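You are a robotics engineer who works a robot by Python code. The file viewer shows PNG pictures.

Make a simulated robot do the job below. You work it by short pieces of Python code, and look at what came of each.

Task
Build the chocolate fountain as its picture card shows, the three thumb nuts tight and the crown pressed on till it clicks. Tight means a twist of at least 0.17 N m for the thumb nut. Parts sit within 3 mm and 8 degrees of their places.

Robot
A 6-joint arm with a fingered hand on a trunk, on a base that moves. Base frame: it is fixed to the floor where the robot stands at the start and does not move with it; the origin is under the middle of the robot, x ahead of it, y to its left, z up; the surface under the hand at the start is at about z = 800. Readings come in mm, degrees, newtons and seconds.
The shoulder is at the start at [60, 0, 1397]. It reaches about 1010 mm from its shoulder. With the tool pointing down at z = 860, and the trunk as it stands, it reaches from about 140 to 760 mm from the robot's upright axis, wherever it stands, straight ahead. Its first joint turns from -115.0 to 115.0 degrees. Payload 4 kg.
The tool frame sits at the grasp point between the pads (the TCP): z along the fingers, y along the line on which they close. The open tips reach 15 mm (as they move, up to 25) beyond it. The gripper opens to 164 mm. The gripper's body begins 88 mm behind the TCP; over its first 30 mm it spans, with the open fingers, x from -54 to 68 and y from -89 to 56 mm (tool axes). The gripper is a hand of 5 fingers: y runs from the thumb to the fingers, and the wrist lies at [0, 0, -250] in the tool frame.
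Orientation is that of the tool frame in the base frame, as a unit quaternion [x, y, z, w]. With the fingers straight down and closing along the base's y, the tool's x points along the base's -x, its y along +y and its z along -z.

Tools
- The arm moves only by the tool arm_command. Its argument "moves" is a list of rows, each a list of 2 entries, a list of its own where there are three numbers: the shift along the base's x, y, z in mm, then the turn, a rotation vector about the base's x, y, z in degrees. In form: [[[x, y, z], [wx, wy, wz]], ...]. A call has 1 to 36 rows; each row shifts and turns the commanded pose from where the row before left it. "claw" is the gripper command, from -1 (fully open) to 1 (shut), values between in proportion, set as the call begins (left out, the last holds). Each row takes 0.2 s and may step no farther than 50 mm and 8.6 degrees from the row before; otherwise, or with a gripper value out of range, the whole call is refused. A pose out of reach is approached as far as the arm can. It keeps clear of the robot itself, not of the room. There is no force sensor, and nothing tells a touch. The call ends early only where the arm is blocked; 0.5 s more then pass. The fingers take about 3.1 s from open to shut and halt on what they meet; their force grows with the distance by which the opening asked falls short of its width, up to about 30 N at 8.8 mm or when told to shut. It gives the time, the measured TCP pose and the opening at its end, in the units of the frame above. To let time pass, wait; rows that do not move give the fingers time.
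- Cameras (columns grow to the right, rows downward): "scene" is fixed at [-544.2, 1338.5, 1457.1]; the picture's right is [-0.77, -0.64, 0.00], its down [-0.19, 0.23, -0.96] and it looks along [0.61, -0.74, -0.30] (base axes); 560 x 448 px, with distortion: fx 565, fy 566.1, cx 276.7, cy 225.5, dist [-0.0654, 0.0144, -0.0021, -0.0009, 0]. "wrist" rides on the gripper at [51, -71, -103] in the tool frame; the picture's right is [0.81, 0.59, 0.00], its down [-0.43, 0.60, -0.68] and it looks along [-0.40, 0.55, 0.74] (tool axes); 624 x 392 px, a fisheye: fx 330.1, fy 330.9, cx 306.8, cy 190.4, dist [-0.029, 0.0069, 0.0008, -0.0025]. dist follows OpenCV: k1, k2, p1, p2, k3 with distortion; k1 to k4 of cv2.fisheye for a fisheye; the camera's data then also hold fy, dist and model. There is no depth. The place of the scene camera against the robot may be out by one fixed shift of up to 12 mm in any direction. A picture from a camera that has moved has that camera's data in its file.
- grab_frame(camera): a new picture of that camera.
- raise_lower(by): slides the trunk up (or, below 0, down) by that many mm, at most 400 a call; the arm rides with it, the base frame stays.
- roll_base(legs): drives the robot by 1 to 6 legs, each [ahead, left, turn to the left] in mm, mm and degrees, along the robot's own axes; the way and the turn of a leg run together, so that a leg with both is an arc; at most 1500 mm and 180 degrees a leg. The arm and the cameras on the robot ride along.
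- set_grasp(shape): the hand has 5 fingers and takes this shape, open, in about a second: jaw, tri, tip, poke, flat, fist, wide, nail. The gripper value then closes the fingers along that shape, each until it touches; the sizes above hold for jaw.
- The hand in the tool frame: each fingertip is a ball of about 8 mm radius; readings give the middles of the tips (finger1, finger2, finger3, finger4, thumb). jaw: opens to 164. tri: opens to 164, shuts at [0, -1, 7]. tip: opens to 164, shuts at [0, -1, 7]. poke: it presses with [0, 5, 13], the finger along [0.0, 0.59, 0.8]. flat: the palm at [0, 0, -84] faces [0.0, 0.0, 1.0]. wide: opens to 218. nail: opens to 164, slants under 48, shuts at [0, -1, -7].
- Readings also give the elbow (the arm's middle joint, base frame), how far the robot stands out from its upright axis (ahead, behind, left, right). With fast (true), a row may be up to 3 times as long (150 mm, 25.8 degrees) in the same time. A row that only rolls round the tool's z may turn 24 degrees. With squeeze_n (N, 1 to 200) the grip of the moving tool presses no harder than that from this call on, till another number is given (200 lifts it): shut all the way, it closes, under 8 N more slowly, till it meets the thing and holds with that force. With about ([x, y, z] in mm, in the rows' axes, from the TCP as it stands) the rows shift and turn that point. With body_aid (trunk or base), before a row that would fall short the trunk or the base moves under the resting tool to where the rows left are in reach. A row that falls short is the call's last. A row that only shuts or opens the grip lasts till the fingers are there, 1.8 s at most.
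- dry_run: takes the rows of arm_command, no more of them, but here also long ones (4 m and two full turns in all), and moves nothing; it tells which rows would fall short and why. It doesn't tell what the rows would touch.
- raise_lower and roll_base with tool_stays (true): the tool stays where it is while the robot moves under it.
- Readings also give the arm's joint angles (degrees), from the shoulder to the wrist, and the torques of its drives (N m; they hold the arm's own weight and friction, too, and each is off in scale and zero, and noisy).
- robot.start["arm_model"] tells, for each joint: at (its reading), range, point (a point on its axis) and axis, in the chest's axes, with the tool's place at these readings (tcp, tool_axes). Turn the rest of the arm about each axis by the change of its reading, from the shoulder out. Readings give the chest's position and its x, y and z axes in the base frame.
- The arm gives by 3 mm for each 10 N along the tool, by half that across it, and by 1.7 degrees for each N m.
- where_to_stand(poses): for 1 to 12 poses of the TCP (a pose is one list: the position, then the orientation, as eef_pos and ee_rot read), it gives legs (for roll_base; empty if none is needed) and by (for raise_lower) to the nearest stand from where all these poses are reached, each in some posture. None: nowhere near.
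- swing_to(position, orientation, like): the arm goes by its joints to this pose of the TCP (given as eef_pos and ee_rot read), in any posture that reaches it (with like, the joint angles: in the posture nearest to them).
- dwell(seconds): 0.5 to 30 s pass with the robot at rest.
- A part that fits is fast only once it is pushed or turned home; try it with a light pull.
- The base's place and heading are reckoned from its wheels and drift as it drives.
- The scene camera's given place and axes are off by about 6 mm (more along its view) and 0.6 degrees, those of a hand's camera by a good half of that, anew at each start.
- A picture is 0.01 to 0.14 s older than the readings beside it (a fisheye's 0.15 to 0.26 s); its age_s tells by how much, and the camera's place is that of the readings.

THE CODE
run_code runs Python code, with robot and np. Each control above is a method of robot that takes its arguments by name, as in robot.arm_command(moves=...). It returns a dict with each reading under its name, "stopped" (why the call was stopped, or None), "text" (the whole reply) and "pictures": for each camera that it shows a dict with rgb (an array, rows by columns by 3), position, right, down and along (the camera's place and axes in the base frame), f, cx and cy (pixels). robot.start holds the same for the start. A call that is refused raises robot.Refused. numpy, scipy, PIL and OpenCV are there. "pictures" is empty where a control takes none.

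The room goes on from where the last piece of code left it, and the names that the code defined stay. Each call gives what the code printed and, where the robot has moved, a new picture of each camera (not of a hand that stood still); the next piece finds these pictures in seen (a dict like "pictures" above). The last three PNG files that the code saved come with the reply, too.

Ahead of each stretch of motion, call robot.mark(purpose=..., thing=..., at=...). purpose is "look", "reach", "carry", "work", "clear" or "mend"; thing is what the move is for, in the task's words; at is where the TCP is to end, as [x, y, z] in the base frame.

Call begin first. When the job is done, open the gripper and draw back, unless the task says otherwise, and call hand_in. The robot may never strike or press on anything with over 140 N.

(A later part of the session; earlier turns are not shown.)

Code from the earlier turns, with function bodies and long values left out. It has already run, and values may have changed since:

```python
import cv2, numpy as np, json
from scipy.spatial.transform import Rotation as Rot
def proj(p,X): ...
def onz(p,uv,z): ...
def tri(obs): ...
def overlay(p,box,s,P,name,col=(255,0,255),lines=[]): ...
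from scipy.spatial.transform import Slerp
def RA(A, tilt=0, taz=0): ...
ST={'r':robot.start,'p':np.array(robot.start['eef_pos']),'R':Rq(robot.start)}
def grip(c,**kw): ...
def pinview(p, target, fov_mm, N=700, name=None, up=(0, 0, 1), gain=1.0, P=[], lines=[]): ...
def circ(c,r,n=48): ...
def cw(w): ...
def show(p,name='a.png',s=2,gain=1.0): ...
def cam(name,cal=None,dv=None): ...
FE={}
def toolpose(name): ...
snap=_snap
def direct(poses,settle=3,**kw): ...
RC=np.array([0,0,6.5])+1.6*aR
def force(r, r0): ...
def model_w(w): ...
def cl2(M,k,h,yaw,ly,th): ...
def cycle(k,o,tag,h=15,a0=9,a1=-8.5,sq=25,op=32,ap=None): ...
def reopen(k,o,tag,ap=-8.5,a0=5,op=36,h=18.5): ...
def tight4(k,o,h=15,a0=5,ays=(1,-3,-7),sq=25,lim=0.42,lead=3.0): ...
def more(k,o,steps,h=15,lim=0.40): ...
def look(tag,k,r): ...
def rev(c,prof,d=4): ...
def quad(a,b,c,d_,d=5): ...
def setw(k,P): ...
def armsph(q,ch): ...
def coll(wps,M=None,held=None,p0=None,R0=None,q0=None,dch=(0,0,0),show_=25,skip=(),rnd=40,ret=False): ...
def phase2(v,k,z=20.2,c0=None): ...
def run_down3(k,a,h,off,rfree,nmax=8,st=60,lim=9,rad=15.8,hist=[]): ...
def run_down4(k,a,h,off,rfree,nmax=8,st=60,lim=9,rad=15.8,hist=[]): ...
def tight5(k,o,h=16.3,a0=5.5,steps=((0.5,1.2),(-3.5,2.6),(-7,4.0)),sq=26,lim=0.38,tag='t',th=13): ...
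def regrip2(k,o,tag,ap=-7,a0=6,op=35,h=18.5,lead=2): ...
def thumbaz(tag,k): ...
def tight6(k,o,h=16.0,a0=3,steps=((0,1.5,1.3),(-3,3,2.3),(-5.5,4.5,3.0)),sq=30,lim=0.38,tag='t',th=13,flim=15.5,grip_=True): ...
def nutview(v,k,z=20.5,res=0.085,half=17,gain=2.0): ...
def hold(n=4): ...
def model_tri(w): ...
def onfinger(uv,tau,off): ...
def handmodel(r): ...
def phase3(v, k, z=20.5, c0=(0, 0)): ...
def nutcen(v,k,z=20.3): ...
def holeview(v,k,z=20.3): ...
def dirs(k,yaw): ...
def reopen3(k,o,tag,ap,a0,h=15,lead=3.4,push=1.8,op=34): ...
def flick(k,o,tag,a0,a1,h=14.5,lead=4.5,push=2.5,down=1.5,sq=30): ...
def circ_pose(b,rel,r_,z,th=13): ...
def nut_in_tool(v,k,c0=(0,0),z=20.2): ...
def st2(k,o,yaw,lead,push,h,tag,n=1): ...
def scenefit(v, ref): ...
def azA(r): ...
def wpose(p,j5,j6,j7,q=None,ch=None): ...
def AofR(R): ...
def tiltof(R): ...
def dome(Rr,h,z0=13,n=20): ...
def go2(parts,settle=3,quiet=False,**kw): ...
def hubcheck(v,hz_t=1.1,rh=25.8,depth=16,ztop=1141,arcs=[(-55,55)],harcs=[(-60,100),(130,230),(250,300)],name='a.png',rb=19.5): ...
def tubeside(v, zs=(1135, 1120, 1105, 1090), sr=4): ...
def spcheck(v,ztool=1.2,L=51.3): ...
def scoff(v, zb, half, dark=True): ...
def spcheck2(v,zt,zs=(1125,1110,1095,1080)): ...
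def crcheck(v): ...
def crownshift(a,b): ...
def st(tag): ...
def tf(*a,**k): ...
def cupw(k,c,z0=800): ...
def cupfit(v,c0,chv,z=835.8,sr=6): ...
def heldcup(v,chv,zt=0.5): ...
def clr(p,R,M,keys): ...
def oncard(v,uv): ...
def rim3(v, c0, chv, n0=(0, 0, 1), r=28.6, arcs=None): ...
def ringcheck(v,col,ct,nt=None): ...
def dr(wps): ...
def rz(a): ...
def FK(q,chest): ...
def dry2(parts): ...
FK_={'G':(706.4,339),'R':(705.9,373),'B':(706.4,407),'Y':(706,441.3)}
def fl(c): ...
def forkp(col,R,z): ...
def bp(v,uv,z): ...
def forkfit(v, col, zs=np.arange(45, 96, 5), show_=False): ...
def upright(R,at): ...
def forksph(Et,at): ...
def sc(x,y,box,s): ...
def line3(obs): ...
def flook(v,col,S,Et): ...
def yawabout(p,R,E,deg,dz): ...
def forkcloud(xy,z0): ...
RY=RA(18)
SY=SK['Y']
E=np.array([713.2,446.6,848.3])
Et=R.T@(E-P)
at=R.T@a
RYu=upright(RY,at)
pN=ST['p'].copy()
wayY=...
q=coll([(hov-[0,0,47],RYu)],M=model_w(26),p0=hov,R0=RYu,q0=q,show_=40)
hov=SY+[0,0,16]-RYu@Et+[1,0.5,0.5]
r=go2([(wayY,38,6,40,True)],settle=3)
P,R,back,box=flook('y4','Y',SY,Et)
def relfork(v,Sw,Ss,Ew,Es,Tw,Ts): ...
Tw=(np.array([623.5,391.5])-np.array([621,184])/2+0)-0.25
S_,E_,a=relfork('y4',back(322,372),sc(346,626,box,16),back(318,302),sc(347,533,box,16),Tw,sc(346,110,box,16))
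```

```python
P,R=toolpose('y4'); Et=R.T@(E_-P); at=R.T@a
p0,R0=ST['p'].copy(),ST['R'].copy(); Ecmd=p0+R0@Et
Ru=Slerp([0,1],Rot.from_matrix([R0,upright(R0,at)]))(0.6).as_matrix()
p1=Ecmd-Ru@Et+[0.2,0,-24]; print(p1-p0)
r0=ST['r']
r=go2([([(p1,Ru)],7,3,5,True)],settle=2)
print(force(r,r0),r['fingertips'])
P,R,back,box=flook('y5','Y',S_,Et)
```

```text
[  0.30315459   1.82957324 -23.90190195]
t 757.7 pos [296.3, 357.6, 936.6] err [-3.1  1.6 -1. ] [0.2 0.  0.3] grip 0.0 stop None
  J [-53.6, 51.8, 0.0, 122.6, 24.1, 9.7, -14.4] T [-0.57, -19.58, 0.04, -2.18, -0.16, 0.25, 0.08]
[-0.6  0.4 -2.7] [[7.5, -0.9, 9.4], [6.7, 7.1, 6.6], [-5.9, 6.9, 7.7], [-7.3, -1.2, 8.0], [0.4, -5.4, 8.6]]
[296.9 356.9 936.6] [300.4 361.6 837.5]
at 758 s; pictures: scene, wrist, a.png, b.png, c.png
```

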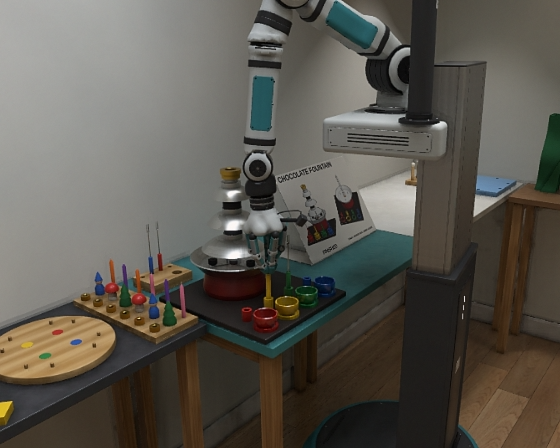

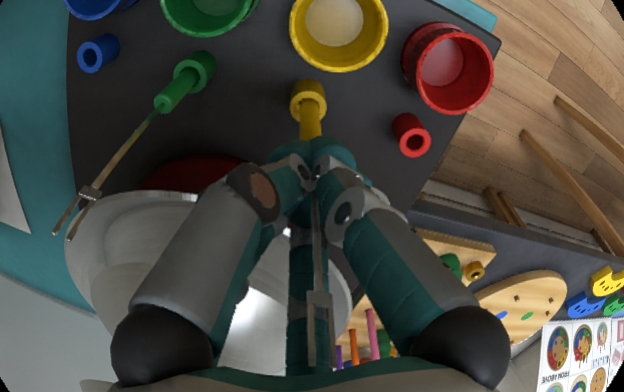

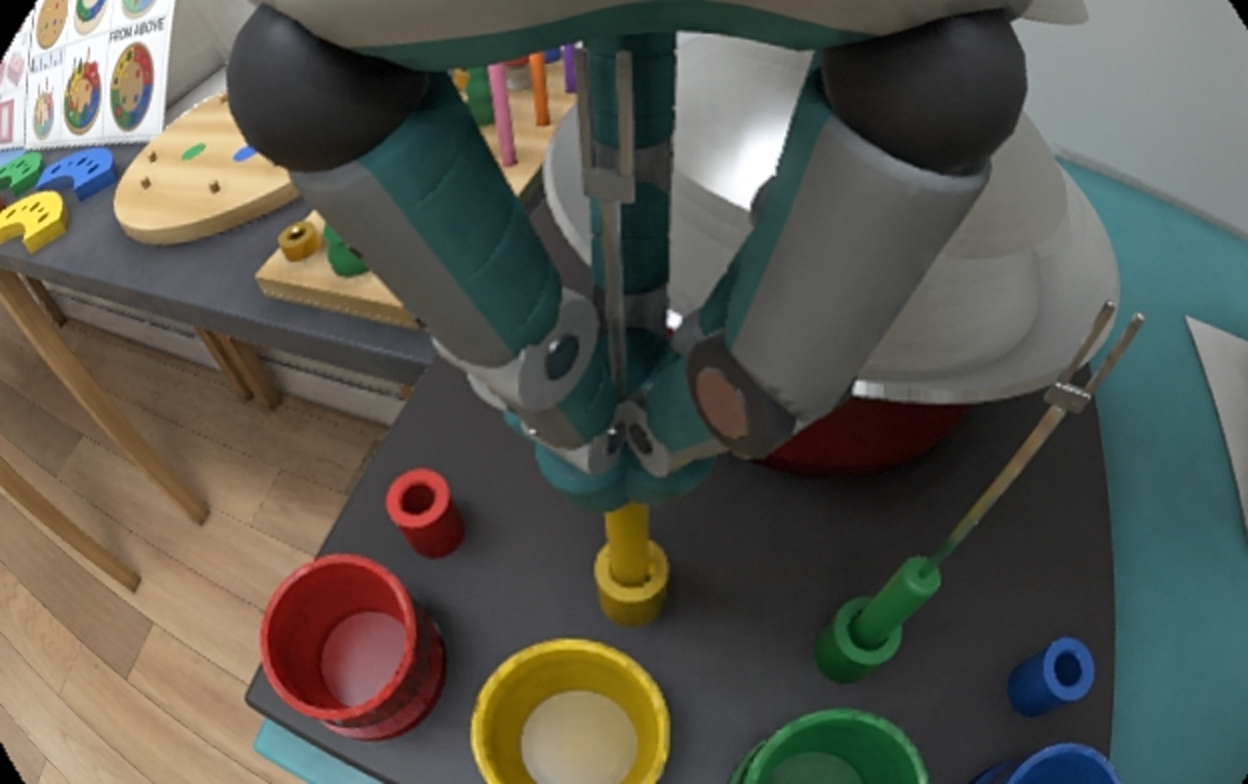

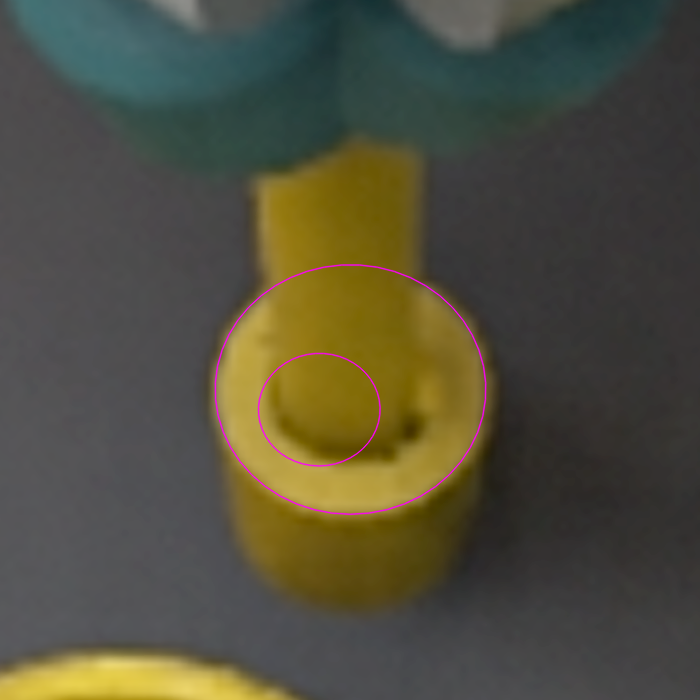

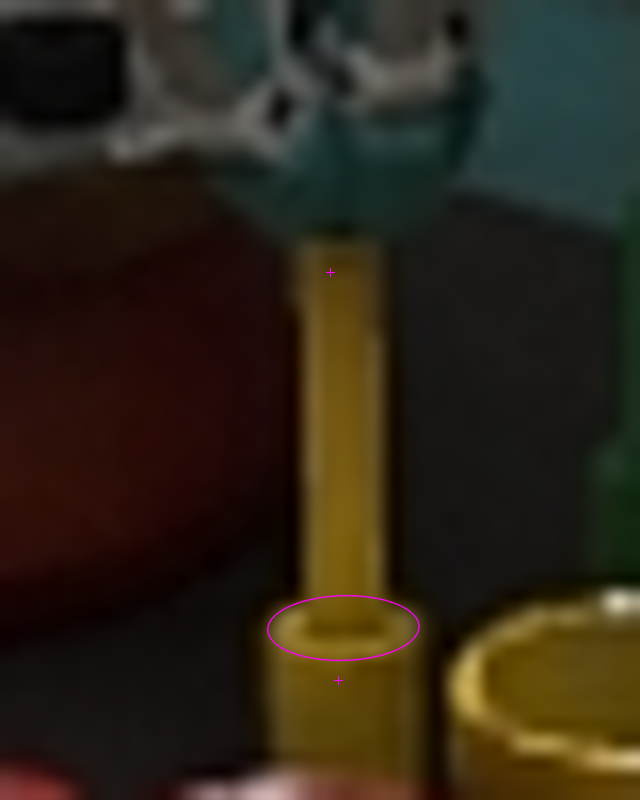

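```python
p1=ST['p']+[0.3,0,-19.5]
coll([(p1,ST['R'])],M=model_w(26),show_=30)
r0=ST['r']
r=go2([([(p1,ST['R'])],7,3,5,True)],settle=2)
print(force(r,r0),r['fingertips'])
P,R,back,box=flook('y6','Y',S_,Et)
```

```text
end [-53.  55. 120.  25.   9. -16.] min [-53.  54. 120.  23.   9. -16.] max [-53.  55. 121.  25.  10. -14.] step 1.7 err 0.0
  bowl/hand 6 @[300, 356, 918]; bigT/hand 26 @[300, 356, 918]; forkGs/hand 29 @[300, 356, 918]
t 759.1 pos [298.0, 356.2, 916.2] err [-1.7  0.2 -1.9] [0.2 0.  0.3] grip 0.0 stop None
  J [-53.5, 55.2, 0.0, 120.5, 27.8, 8.5, -18.3] T [0.14, -19.65, -0.54, -1.38, -0.16, 0.28, -0.05]
[-1.1  1.6 -1.2] [[7.5, -0.9, 9.4], [6.2, 7.2, 8.0], [-5.9, 6.9, 7.7], [-7.3, -1.2, 8.0], [0.4, -5.4, 8.6]]
[297.9 356.7 916. ] [301.5 361.3 816.8]
at 759 s; pictures: scene, wrist, a.png, b.png, c.png
```

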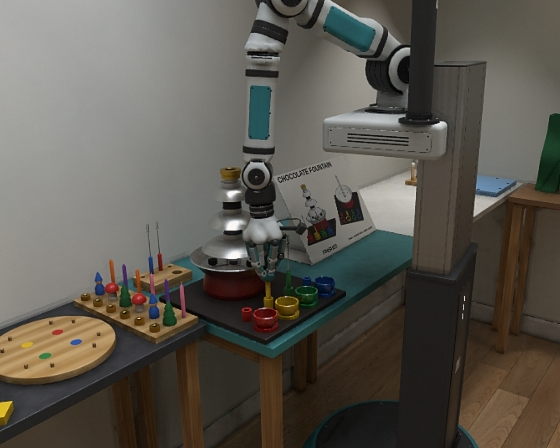

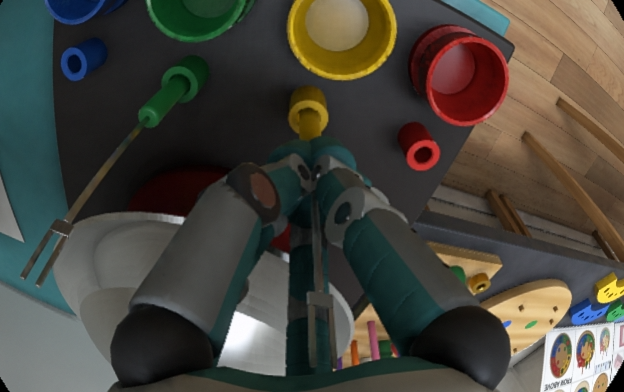

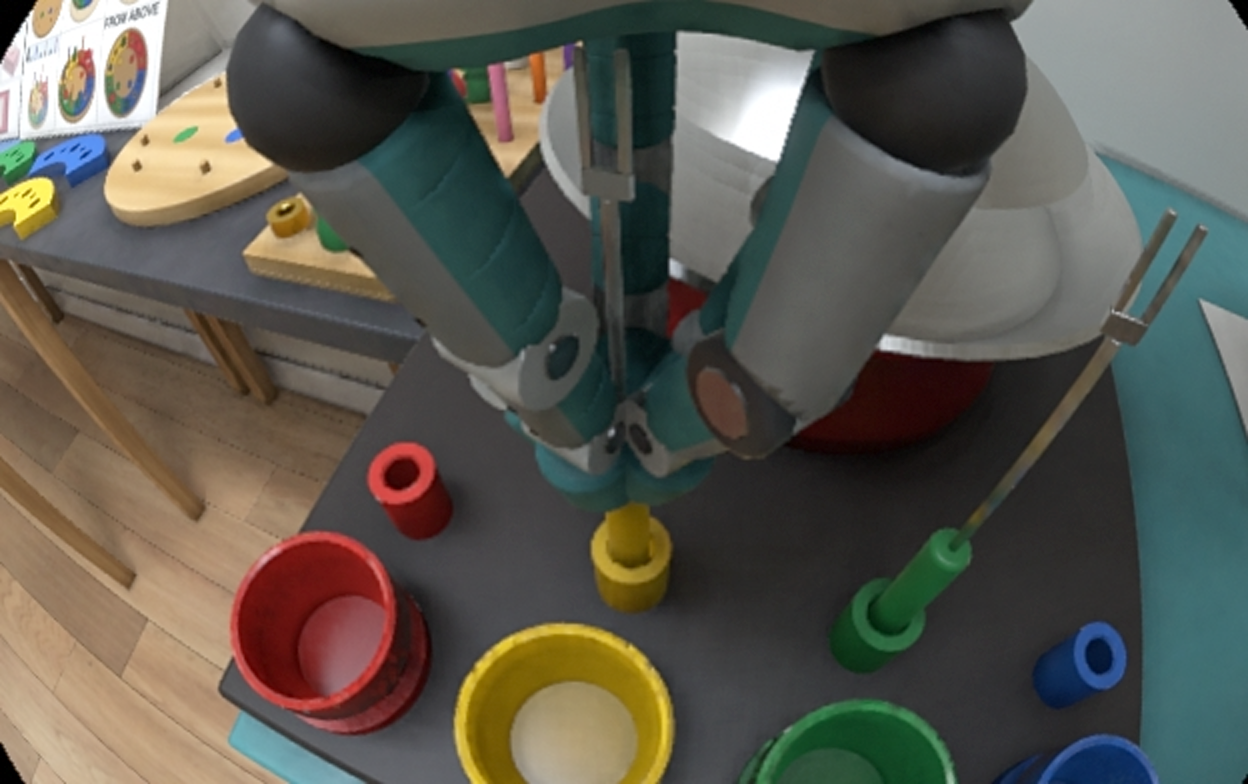

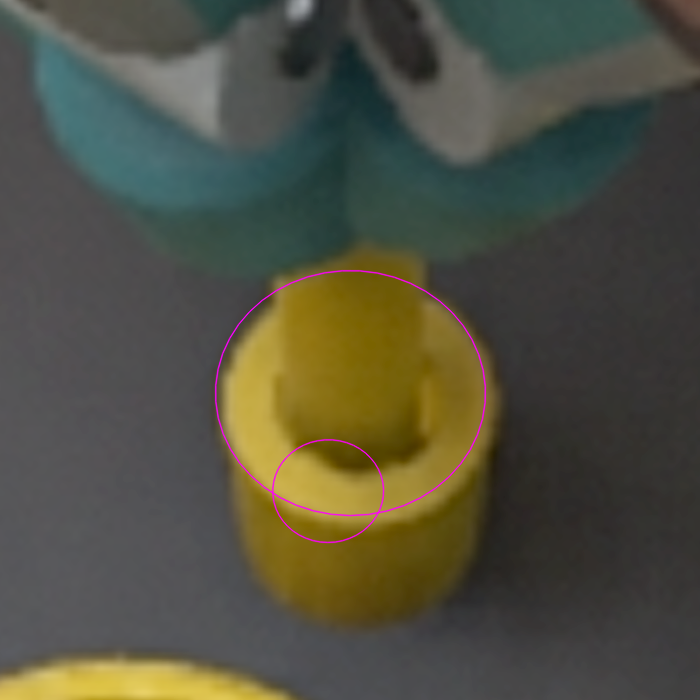

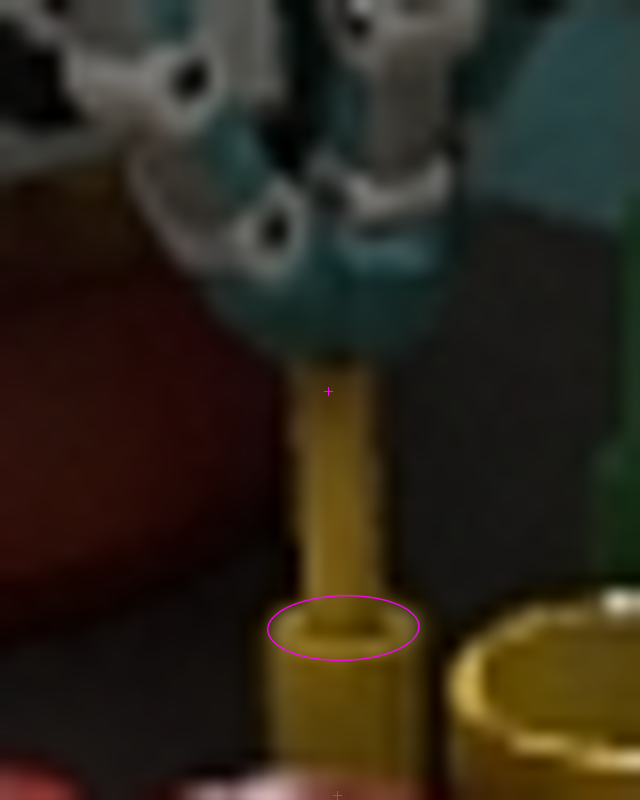

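```python
robot.mark(purpose='clear',thing='yellow fork',at=[300,358,1025])
r=grip(cw(25),squeeze_n=200)
p=snap('y7'); show(p,'a.png',2,1.2)
snap('s_y7','scene')
u=proj(cam('s_f5'),[FE['sockY'][:3]])[0]; box=(int(u[0])-30,int(u[1])-70,int(u[0])+40,int(u[1])+12)
overlay(cam('s_y7'),box,10,[FE['sockY'][:3]+[0,0,48],FE['sockY'][:3]+[0,0,148]],'c.png',lines=[circ(FE['sockY'][:3],12)])
S=S_
im,back=pinview(cam('y7'),S+[0,0,80],160,800,'b.png',gain=1.4,lines=[circ(np.r_[S[:2],893],5.5),circ(S,12),np.array([np.r_[S[:2],z] for z in (893,993)])])
```

```text
t 760.8 pos [298.0, 356.2, 916.5] err [-1.7  0.2 -1.6] [0.2 0.  0.3] grip 24.8 stop None
  J [-53.5, 55.2, 0.0, 120.5, 27.8, 8.5, -18.3] T [-0.83, -19.87, -0.14, -1.29, -0.06, 0.16, -0.1]
  tips [[19.1, -7.0, 6.0], [12.0, 17.3, 7.0], [-12.6, 16.0, 7.5], [-19.4, -5.6, 7.7], [0.5, -20.4, 7.1]]
at 761 s; pictures: scene, wrist, a.png, c.png, b.png
```

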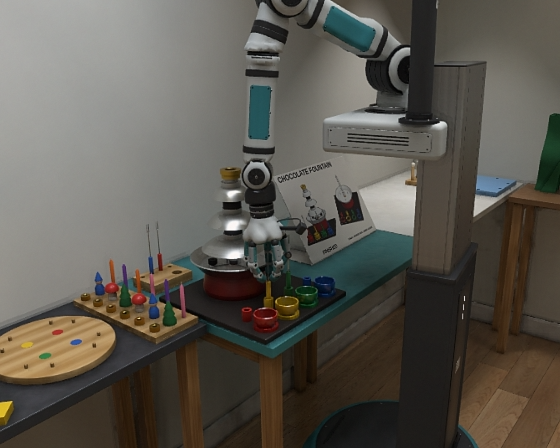

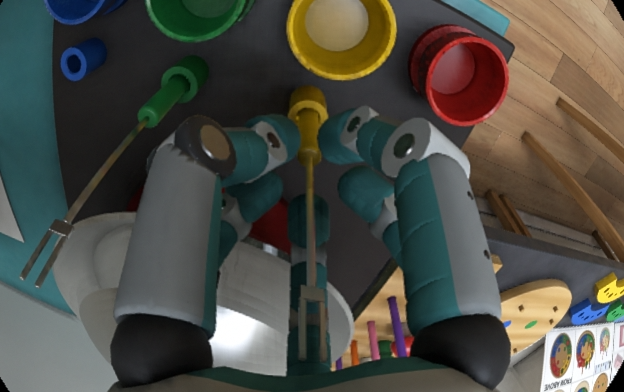

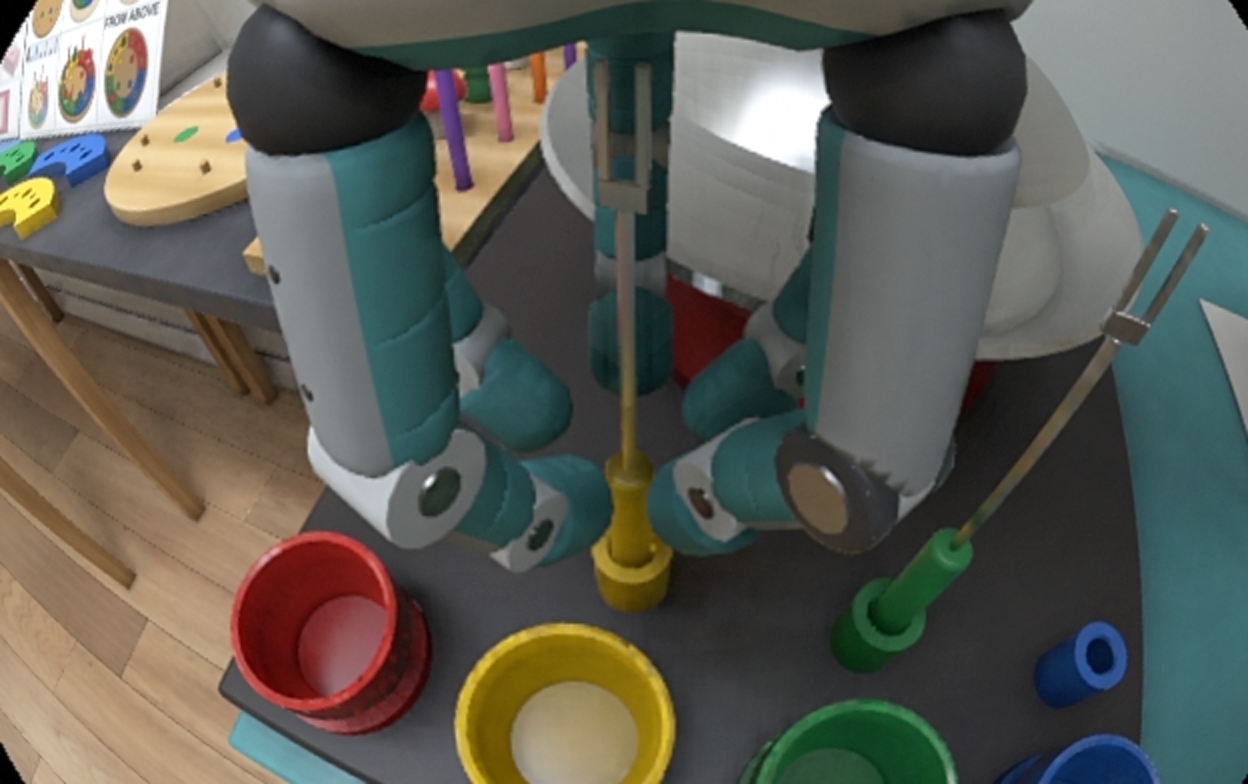

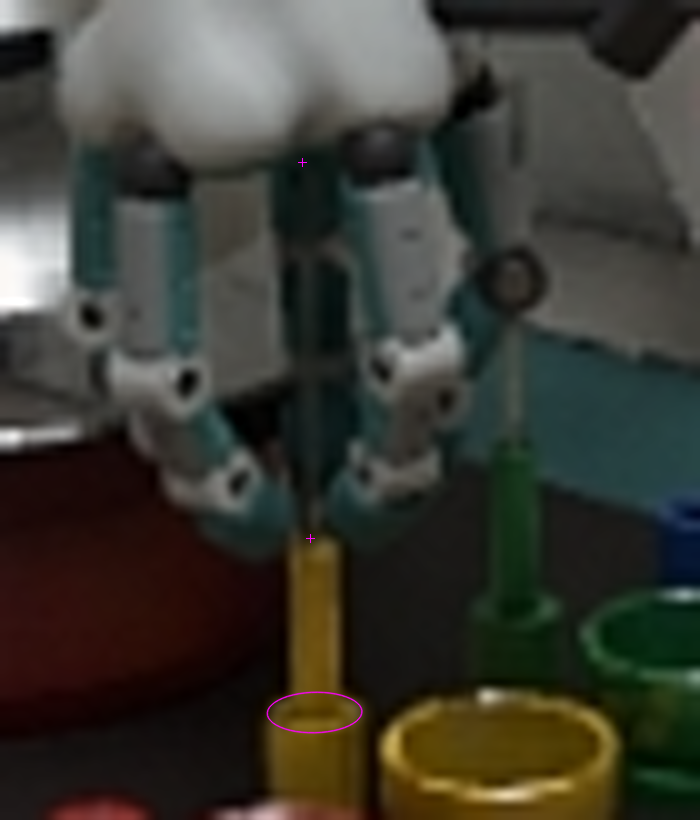

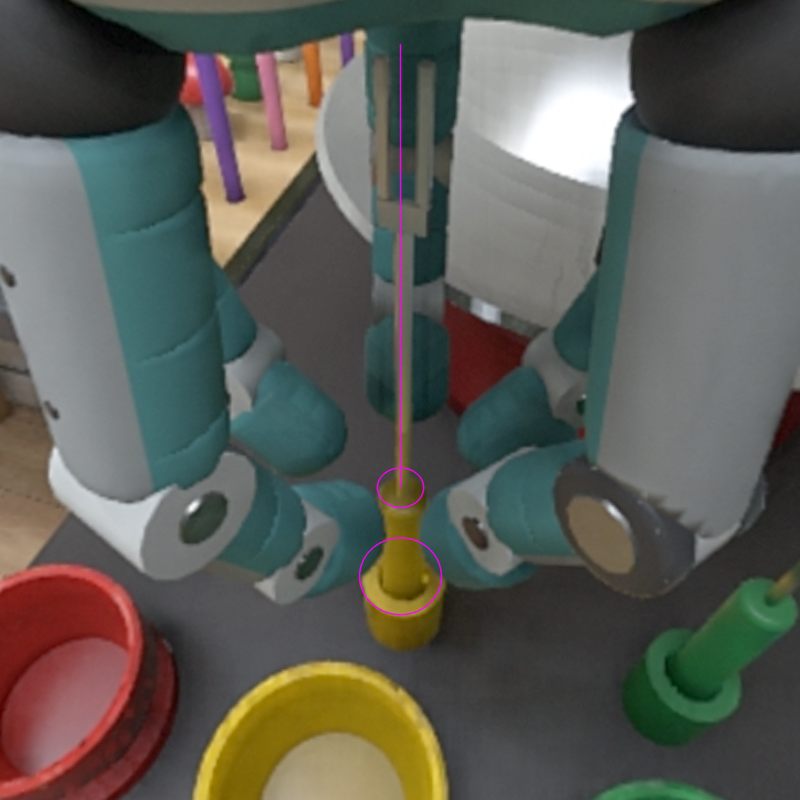

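```python
setw('forkYs',forkcloud(np.array([301.4,358.0]),814.5)); setw('forkGs',forkcloud(np.array([300.8,275.0]),814.5))
FK_['R']=np.array([704.9,375.0]);FK_['B']=np.array([704.7,409.2])
for k in 'RB': setw('fork'+k,forkcloud(FK_[k],803))
RR_=RA(-18)
pS=ST['p'].copy(); pc=np.r_[pS[:2]+[1.5,0.8],0]
up=[(pc+[0,0,962],RY),(pc+[0,0,1022],RY)]
q=coll(up,M=model_w(25),skip=('sockY',),rnd=10)
way=[((330,465,1035),RA(10)),((455,515,1040),RA(0)),((590,490,1035),RA(-10)),((685,400,1018),RR_),(forkp('R',RR_,1006),RR_)]
q=coll(way,M=model_w(30),p0=up[-1][0],R0=RY,q0=q,show_=60,rnd=60)
q=coll([(forkp('R',RR_,904.5),RR_)],M=model_w(30),p0=way[-1][0],R0=RR_,q0=q,show_=60)
dry2([(up,25,5,10,True),(way,45,8,60,True)])
```

```text
end [-55.  37. 131.   0.  13.  11.] min [-55.  37. 122.   0.   7. -12.] max [-53.  54. 131.  21.  13.  11.] step 6.9 err 0.0
  forkYs/hand 7 @[301, 357, 975]; bowl/hand 12 @[300, 356, 928]
end [-22.  66.  67.   0.  47.  14.] min [-57.  37.  67.   0.  14.  12.] max [-22.  66. 129.   0.  47.  21.] step 1.7 err 0.0
  forkB/hand 15 @[698, 383, 1010]; forkR/hand 17 @[698, 383, 1010]; forkYs/hand 17 @[306, 376, 1024]; wall/hand 21 @[703, 375, 1006]; wall/arm 36 @[703, 375, 1006]; smallT/hand 57 @[309, 386, 1025]; midT/hand 60 @[304, 366, 1023]
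end [-22.  80.  57.   0.  43.  14.] min [-22.  67.  57.   0.  43.  14.] max [-22.  80.  66.   0.  46.  14.] step 1.4 err 0.0
  forkB/hand 9 @[703, 375, 988]; forkR/hand 10 @[703, 375, 988]; wall/hand 21 @[703, 375, 988]; wall/arm 36 @[703, 375, 923]
20 every row is in reach
at 761 s; pictures: scene, wrist
```

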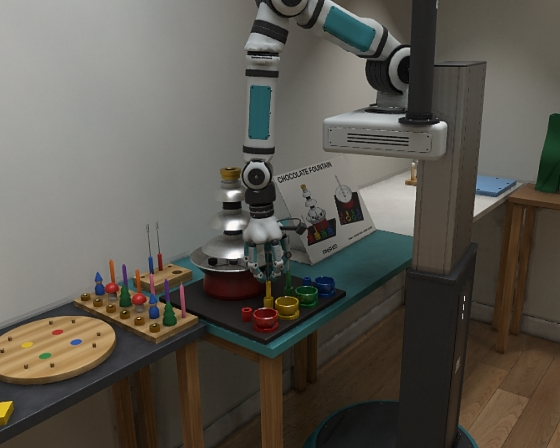

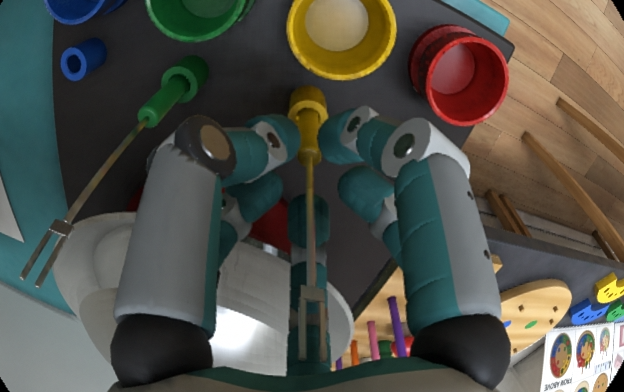

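```python
robot.mark(purpose='clear',thing='yellow fork',at=np.round(pc+[0,0,1022],1).tolist())
r=go2([(up,25,4,10,True)],settle=0)
if not r['stopped']:
    robot.mark(purpose='reach',thing='red fork',at=np.round(forkp('R',RR_,904.5),1).tolist())
    r=go2([(way,45,8,60,True)],settle=3,claw=cw(30))
p=snap('r0'); show(p,'a.png',2,1.2)
F=FK_['R']
im,back=pinview(cam('r0'),np.r_[F,915],150,900,'b.png',gain=1.2,lines=[circ(np.r_[F,881],5.5),np.array([np.r_[F,z] for z in (881,980.5)]),np.array([np.r_[F+[0,s],980.5] for s in (-6,6)]),circ(np.r_[F,826],6.25)])
P,R=toolpose('r0'); print(P,P+R@RC)
```

```text
t 762.4 pos [298.1, 356.1, 1018.9] err [-3.1 -0.7 -3.1] [0.  0.1 0.1] grip 24.5 stop None
  J [-56.1, 36.7, 0.0, 130.9, 0.4, 12.3, 11.6] T [0.38, -17.07, -0.03, -2.97, -0.08, 0.22, -0.01]
t 765.9 pos [701.4, 378.0, 1004.2] err [-2.   2.5 -1.8] [0.2 0.3 0.4] grip 28.6 stop None
  J [-22.8, 65.5, 0.0, 68.3, 0.5, 46.1, 14.0] T [-0.11, -27.08, 0.05, -7.61, -0.2, 0.02, -0.04]
[ 701.36204869  379.69599143 1003.51988736] [702.86581812 379.23875372 997.01299984]
at 766 s; pictures: scene, wrist, a.png, b.png
```

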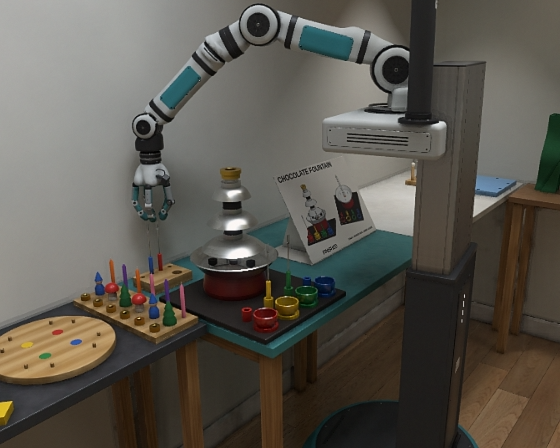

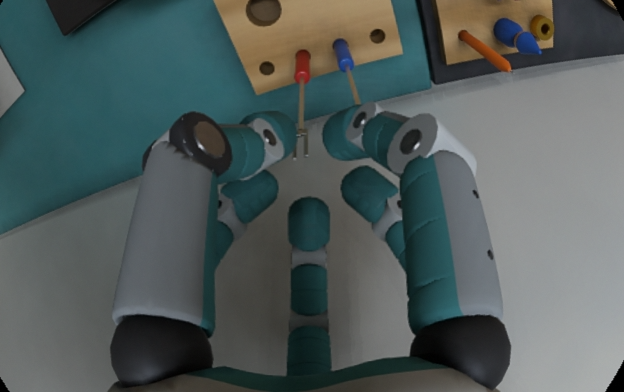

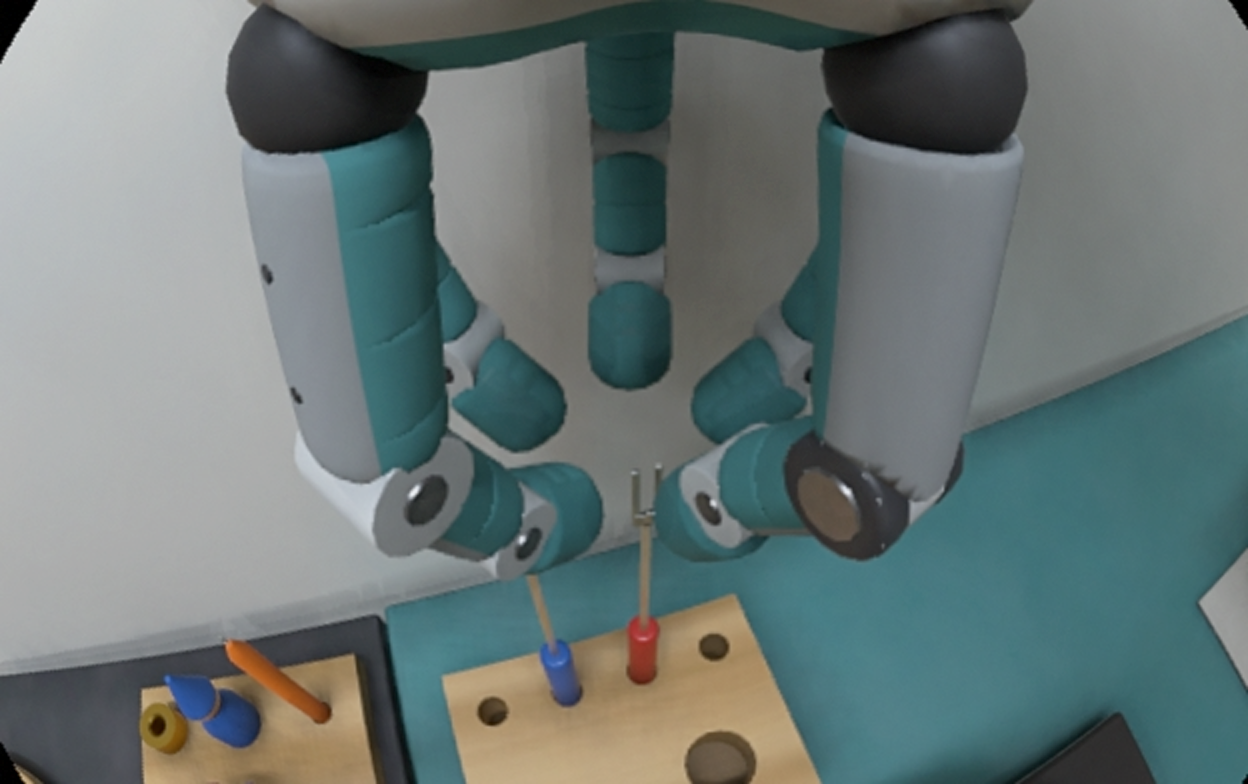

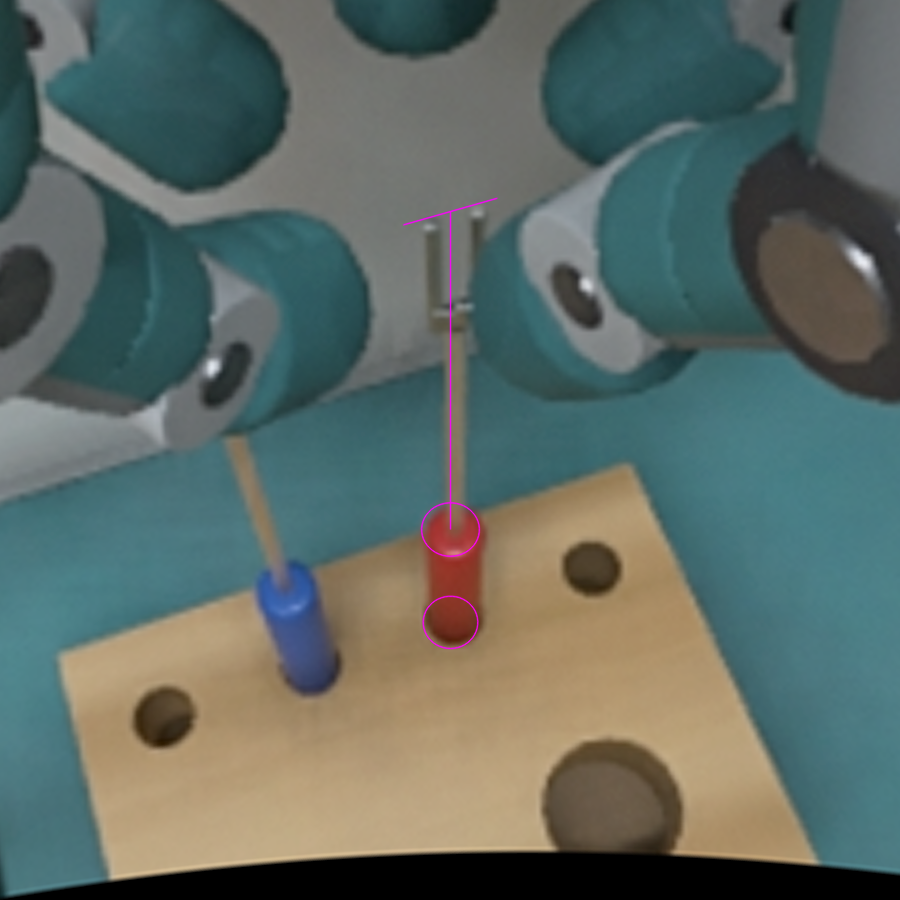

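```python
print(bp('r0',back(454,220),980.5),bp('r0',back(456,529),881),bp('r0',back(452,621),826))
c0=ST['p']+[1.3,-3.5,0]
tgt=np.r_[c0[:2],904]
r=go2([([(np.r_[c0[:2],994],RR_),(tgt,RR_)],25,5,5,True)],settle=3)
p=snap('r1'); show(p,'a.png',2,1.2); P,R=toolpose('r1'); print(P,P+R@RC)
im,back=pinview(cam('r1'),np.r_[F,925],150,900,'b.png',gain=1.2,lines=[circ(np.r_[F,881],5.5),np.array([np.r_[(P+R@RC)[:2],z] for z in (881,980.5)]),np.array([np.r_[F+[0,s],980.5] for s in (-6,6)]),circ(np.r_[F,826],6.25)])
```

```text
[703.5 375.  980.5] [704.5 373.9 881. ] [704.9 374.5 826. ]
t 767.8 pos [700.5, 371.3, 901.8] err [-4.2 -0.7 -2.2] [0.2 0.1 0.4] grip 28.6 stop None
  J [-22.4, 78.5, 0.0, 59.6, 0.6, 41.8, 13.6] T [-0.06, -27.8, -0.27, -7.01, -0.11, 0.12, 0.01]
[700.67812171 371.85548263 900.85774066] [702.17008099 371.40133082 894.34791904]
at 768 s; pictures: scene, wrist, a.png, b.png
```

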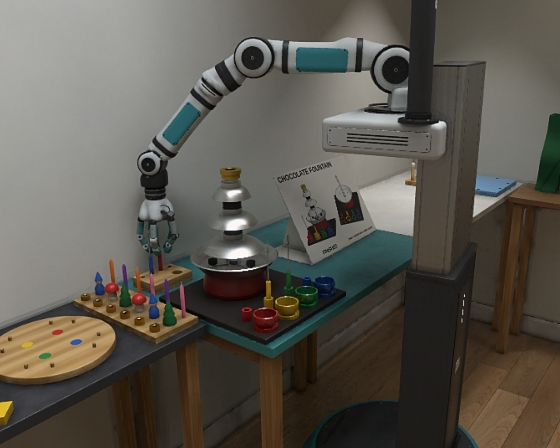

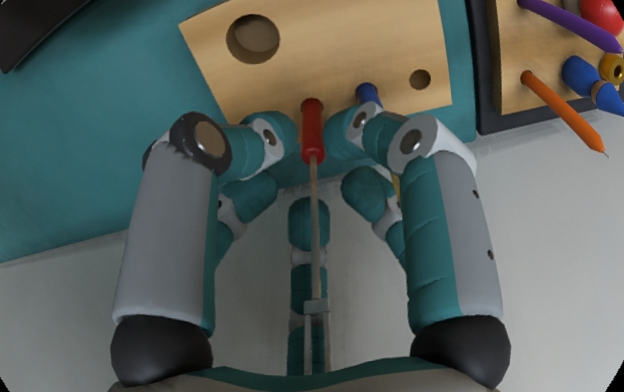

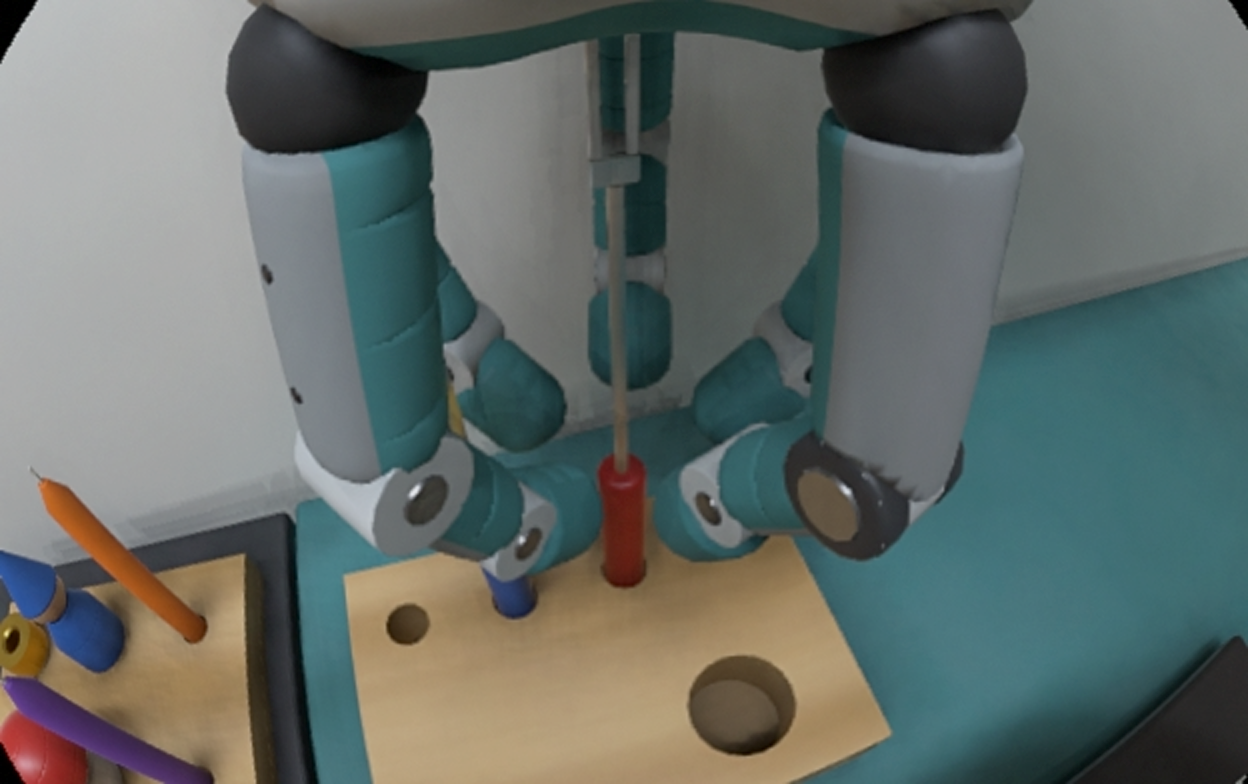

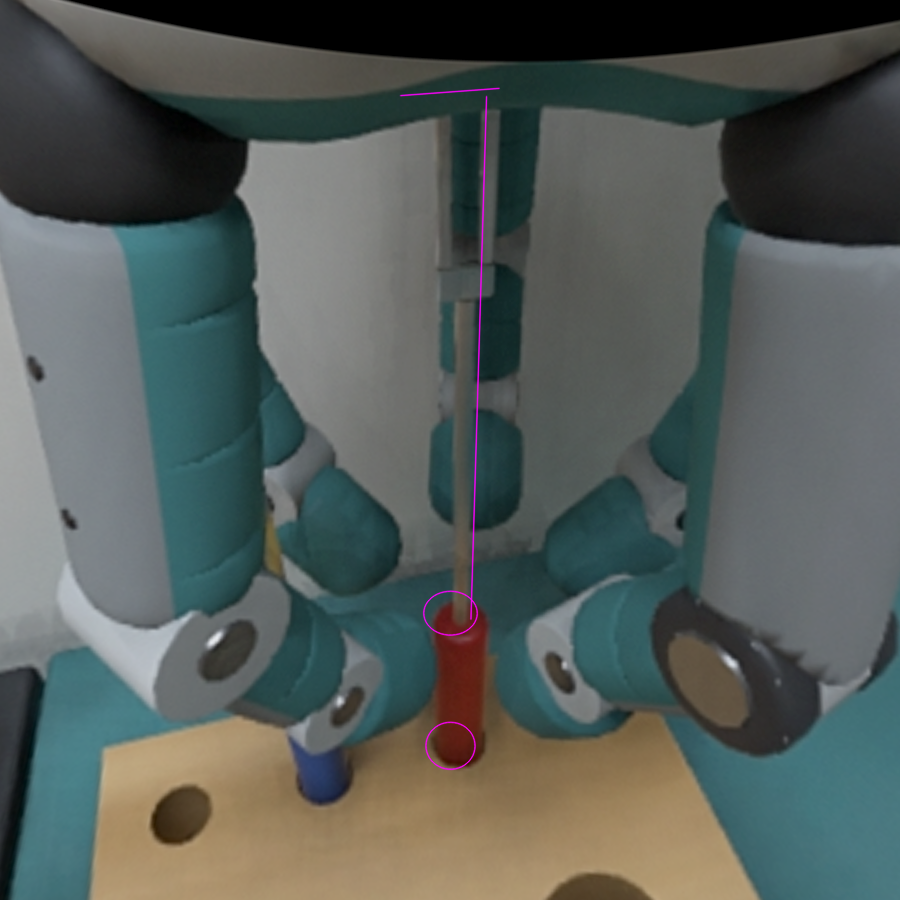

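```python
print(bp('r1',back(461,622),881),bp('r1',back(459,748),826))
pn=ST['p']+[0.2,0.9,1.0]
r=direct([(pn,RR_)],settle=5,claw=cw(1.5),squeeze_n=4)
print(r['fingertips'])
p=snap('r2'); show(p,'a.png',2,1.2); P,R=toolpose('r2'); print(P,P+R@RC)
```

```text
[702.  373.4 881. ] [703.5 373.  826. ]
t 769.5 pos [701.7, 373.1, 900.6] err [-3.2  0.2 -4.4] [0.2 0.1 0.4] grip 0.0 stop None
  J [-22.4, 78.5, 0.0, 59.6, 0.6, 41.9, 13.6] T [-0.2, -28.25, -0.56, -8.23, -0.06, 0.06, 0.1]
[[11.2, -2.8, 9.2], [4.1, 6.9, 11.5], [-4.1, 7.9, 11.5], [-10.1, -3.4, 10.7], [-0.6, -8.1, 9.2]]
[700.88698735 371.81661218 902.10608675] [702.38715427 371.35150615 895.59892534]
at 769 s; pictures: scene, wrist, a.png
```

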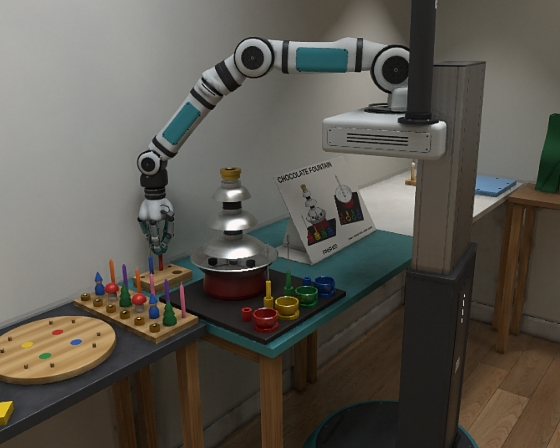

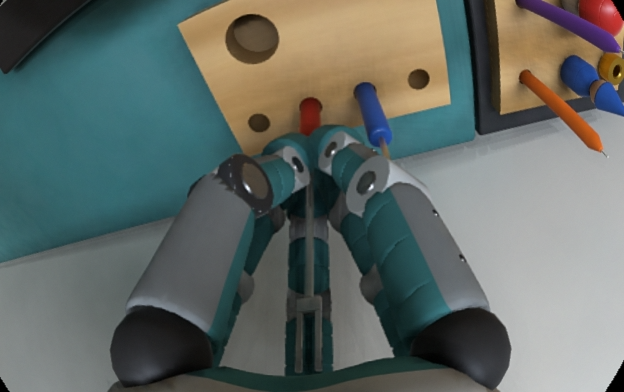

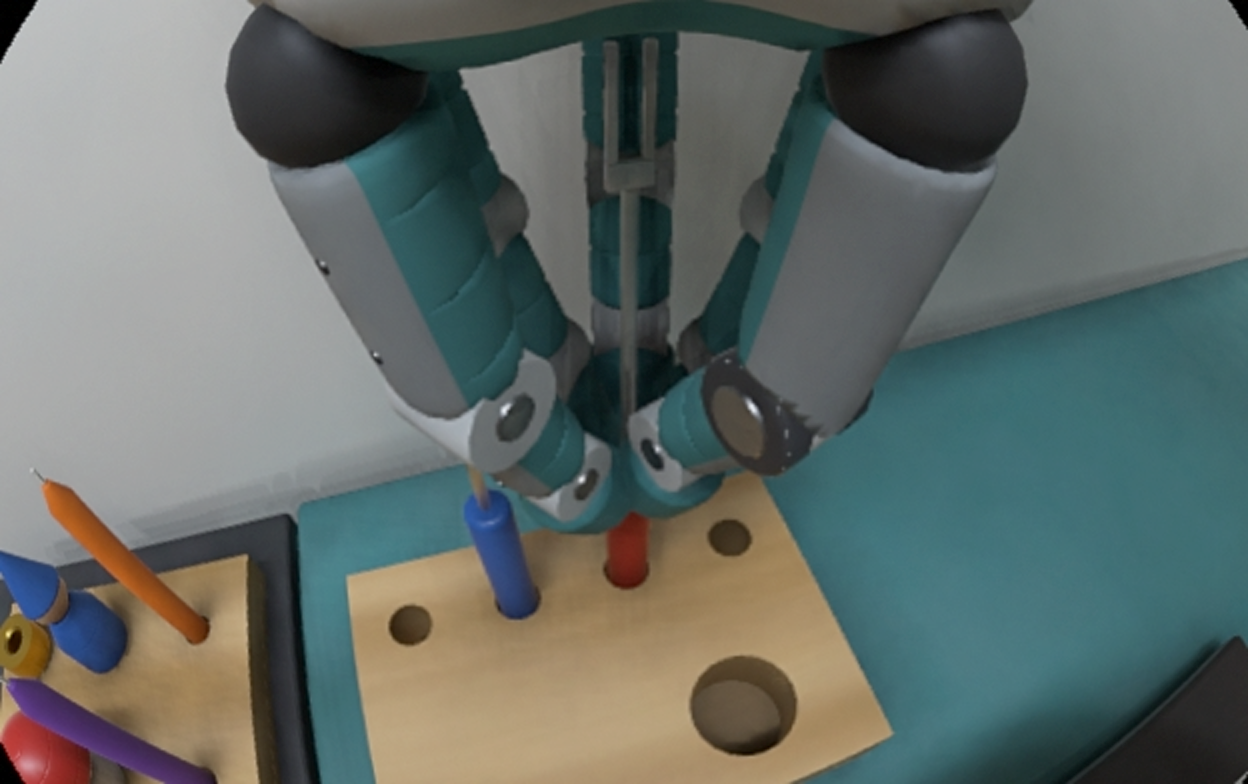

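```python
pN=ST['p'].copy()
robot.mark(purpose='carry',thing='red fork',at=[301,440,916])
r=go2([([(pN+[0,0,5],RR_)],5,5,5,False),([(pN+[0,0,32],RR_)],9,5,5,False),([(pN+[0,0,100],RR_)],20,5,5,True)],settle=3)
print(r['fingertips'])
p=snap('r3'); show(p,'a.png',2,1.2); P,R=toolpose('r3'); print(P,P+R@RC)
F=(P+R@RC)[:2]
im,back=pinview(cam('r3'),np.r_[F,P[2]],190,900,'b.png',gain=1.2,lines=[circ(np.r_[F,P[2]-98.6],5.5),np.array([np.r_[F,P[2]+z] for z in (-98.6,78)])])
snap('s_r3','scene'); u=proj(cam('s_r3'),[np.r_[F,P[2]-40]])[0]; box=(int(u[0])-30,int(u[1])-35,int(u[0])+30,int(u[1])+55)
overlay(cam('s_r3'),box,11,[np.r_[F,P[2]-98.6],np.r_[F,P[2]-20.6]],'c.png')
```

```text
t 772.0 pos [703.0, 375.7, 1006.0] err [-1.9  2.8  1. ] [0.2 0.1 0.4] grip 0.0 stop None
  J [-22.5, 65.3, 0.0, 68.5, 0.5, 46.1, 13.8] T [0.08, -27.08, -0.59, -8.05, -0.15, 0.23, 0.07]
[[10.8, -1.7, 7.9], [4.1, 7.3, 10.7], [-4.4, 6.1, 10.9], [-7.3, -2.1, 11.7], [-0.5, -7.5, 8.0]]
[ 702.61542954  374.89684183 1005.08238283] [704.11642907 374.44017508 998.5748157 ]
at 772 s; pictures: scene, wrist, a.png, b.png, c.png
```

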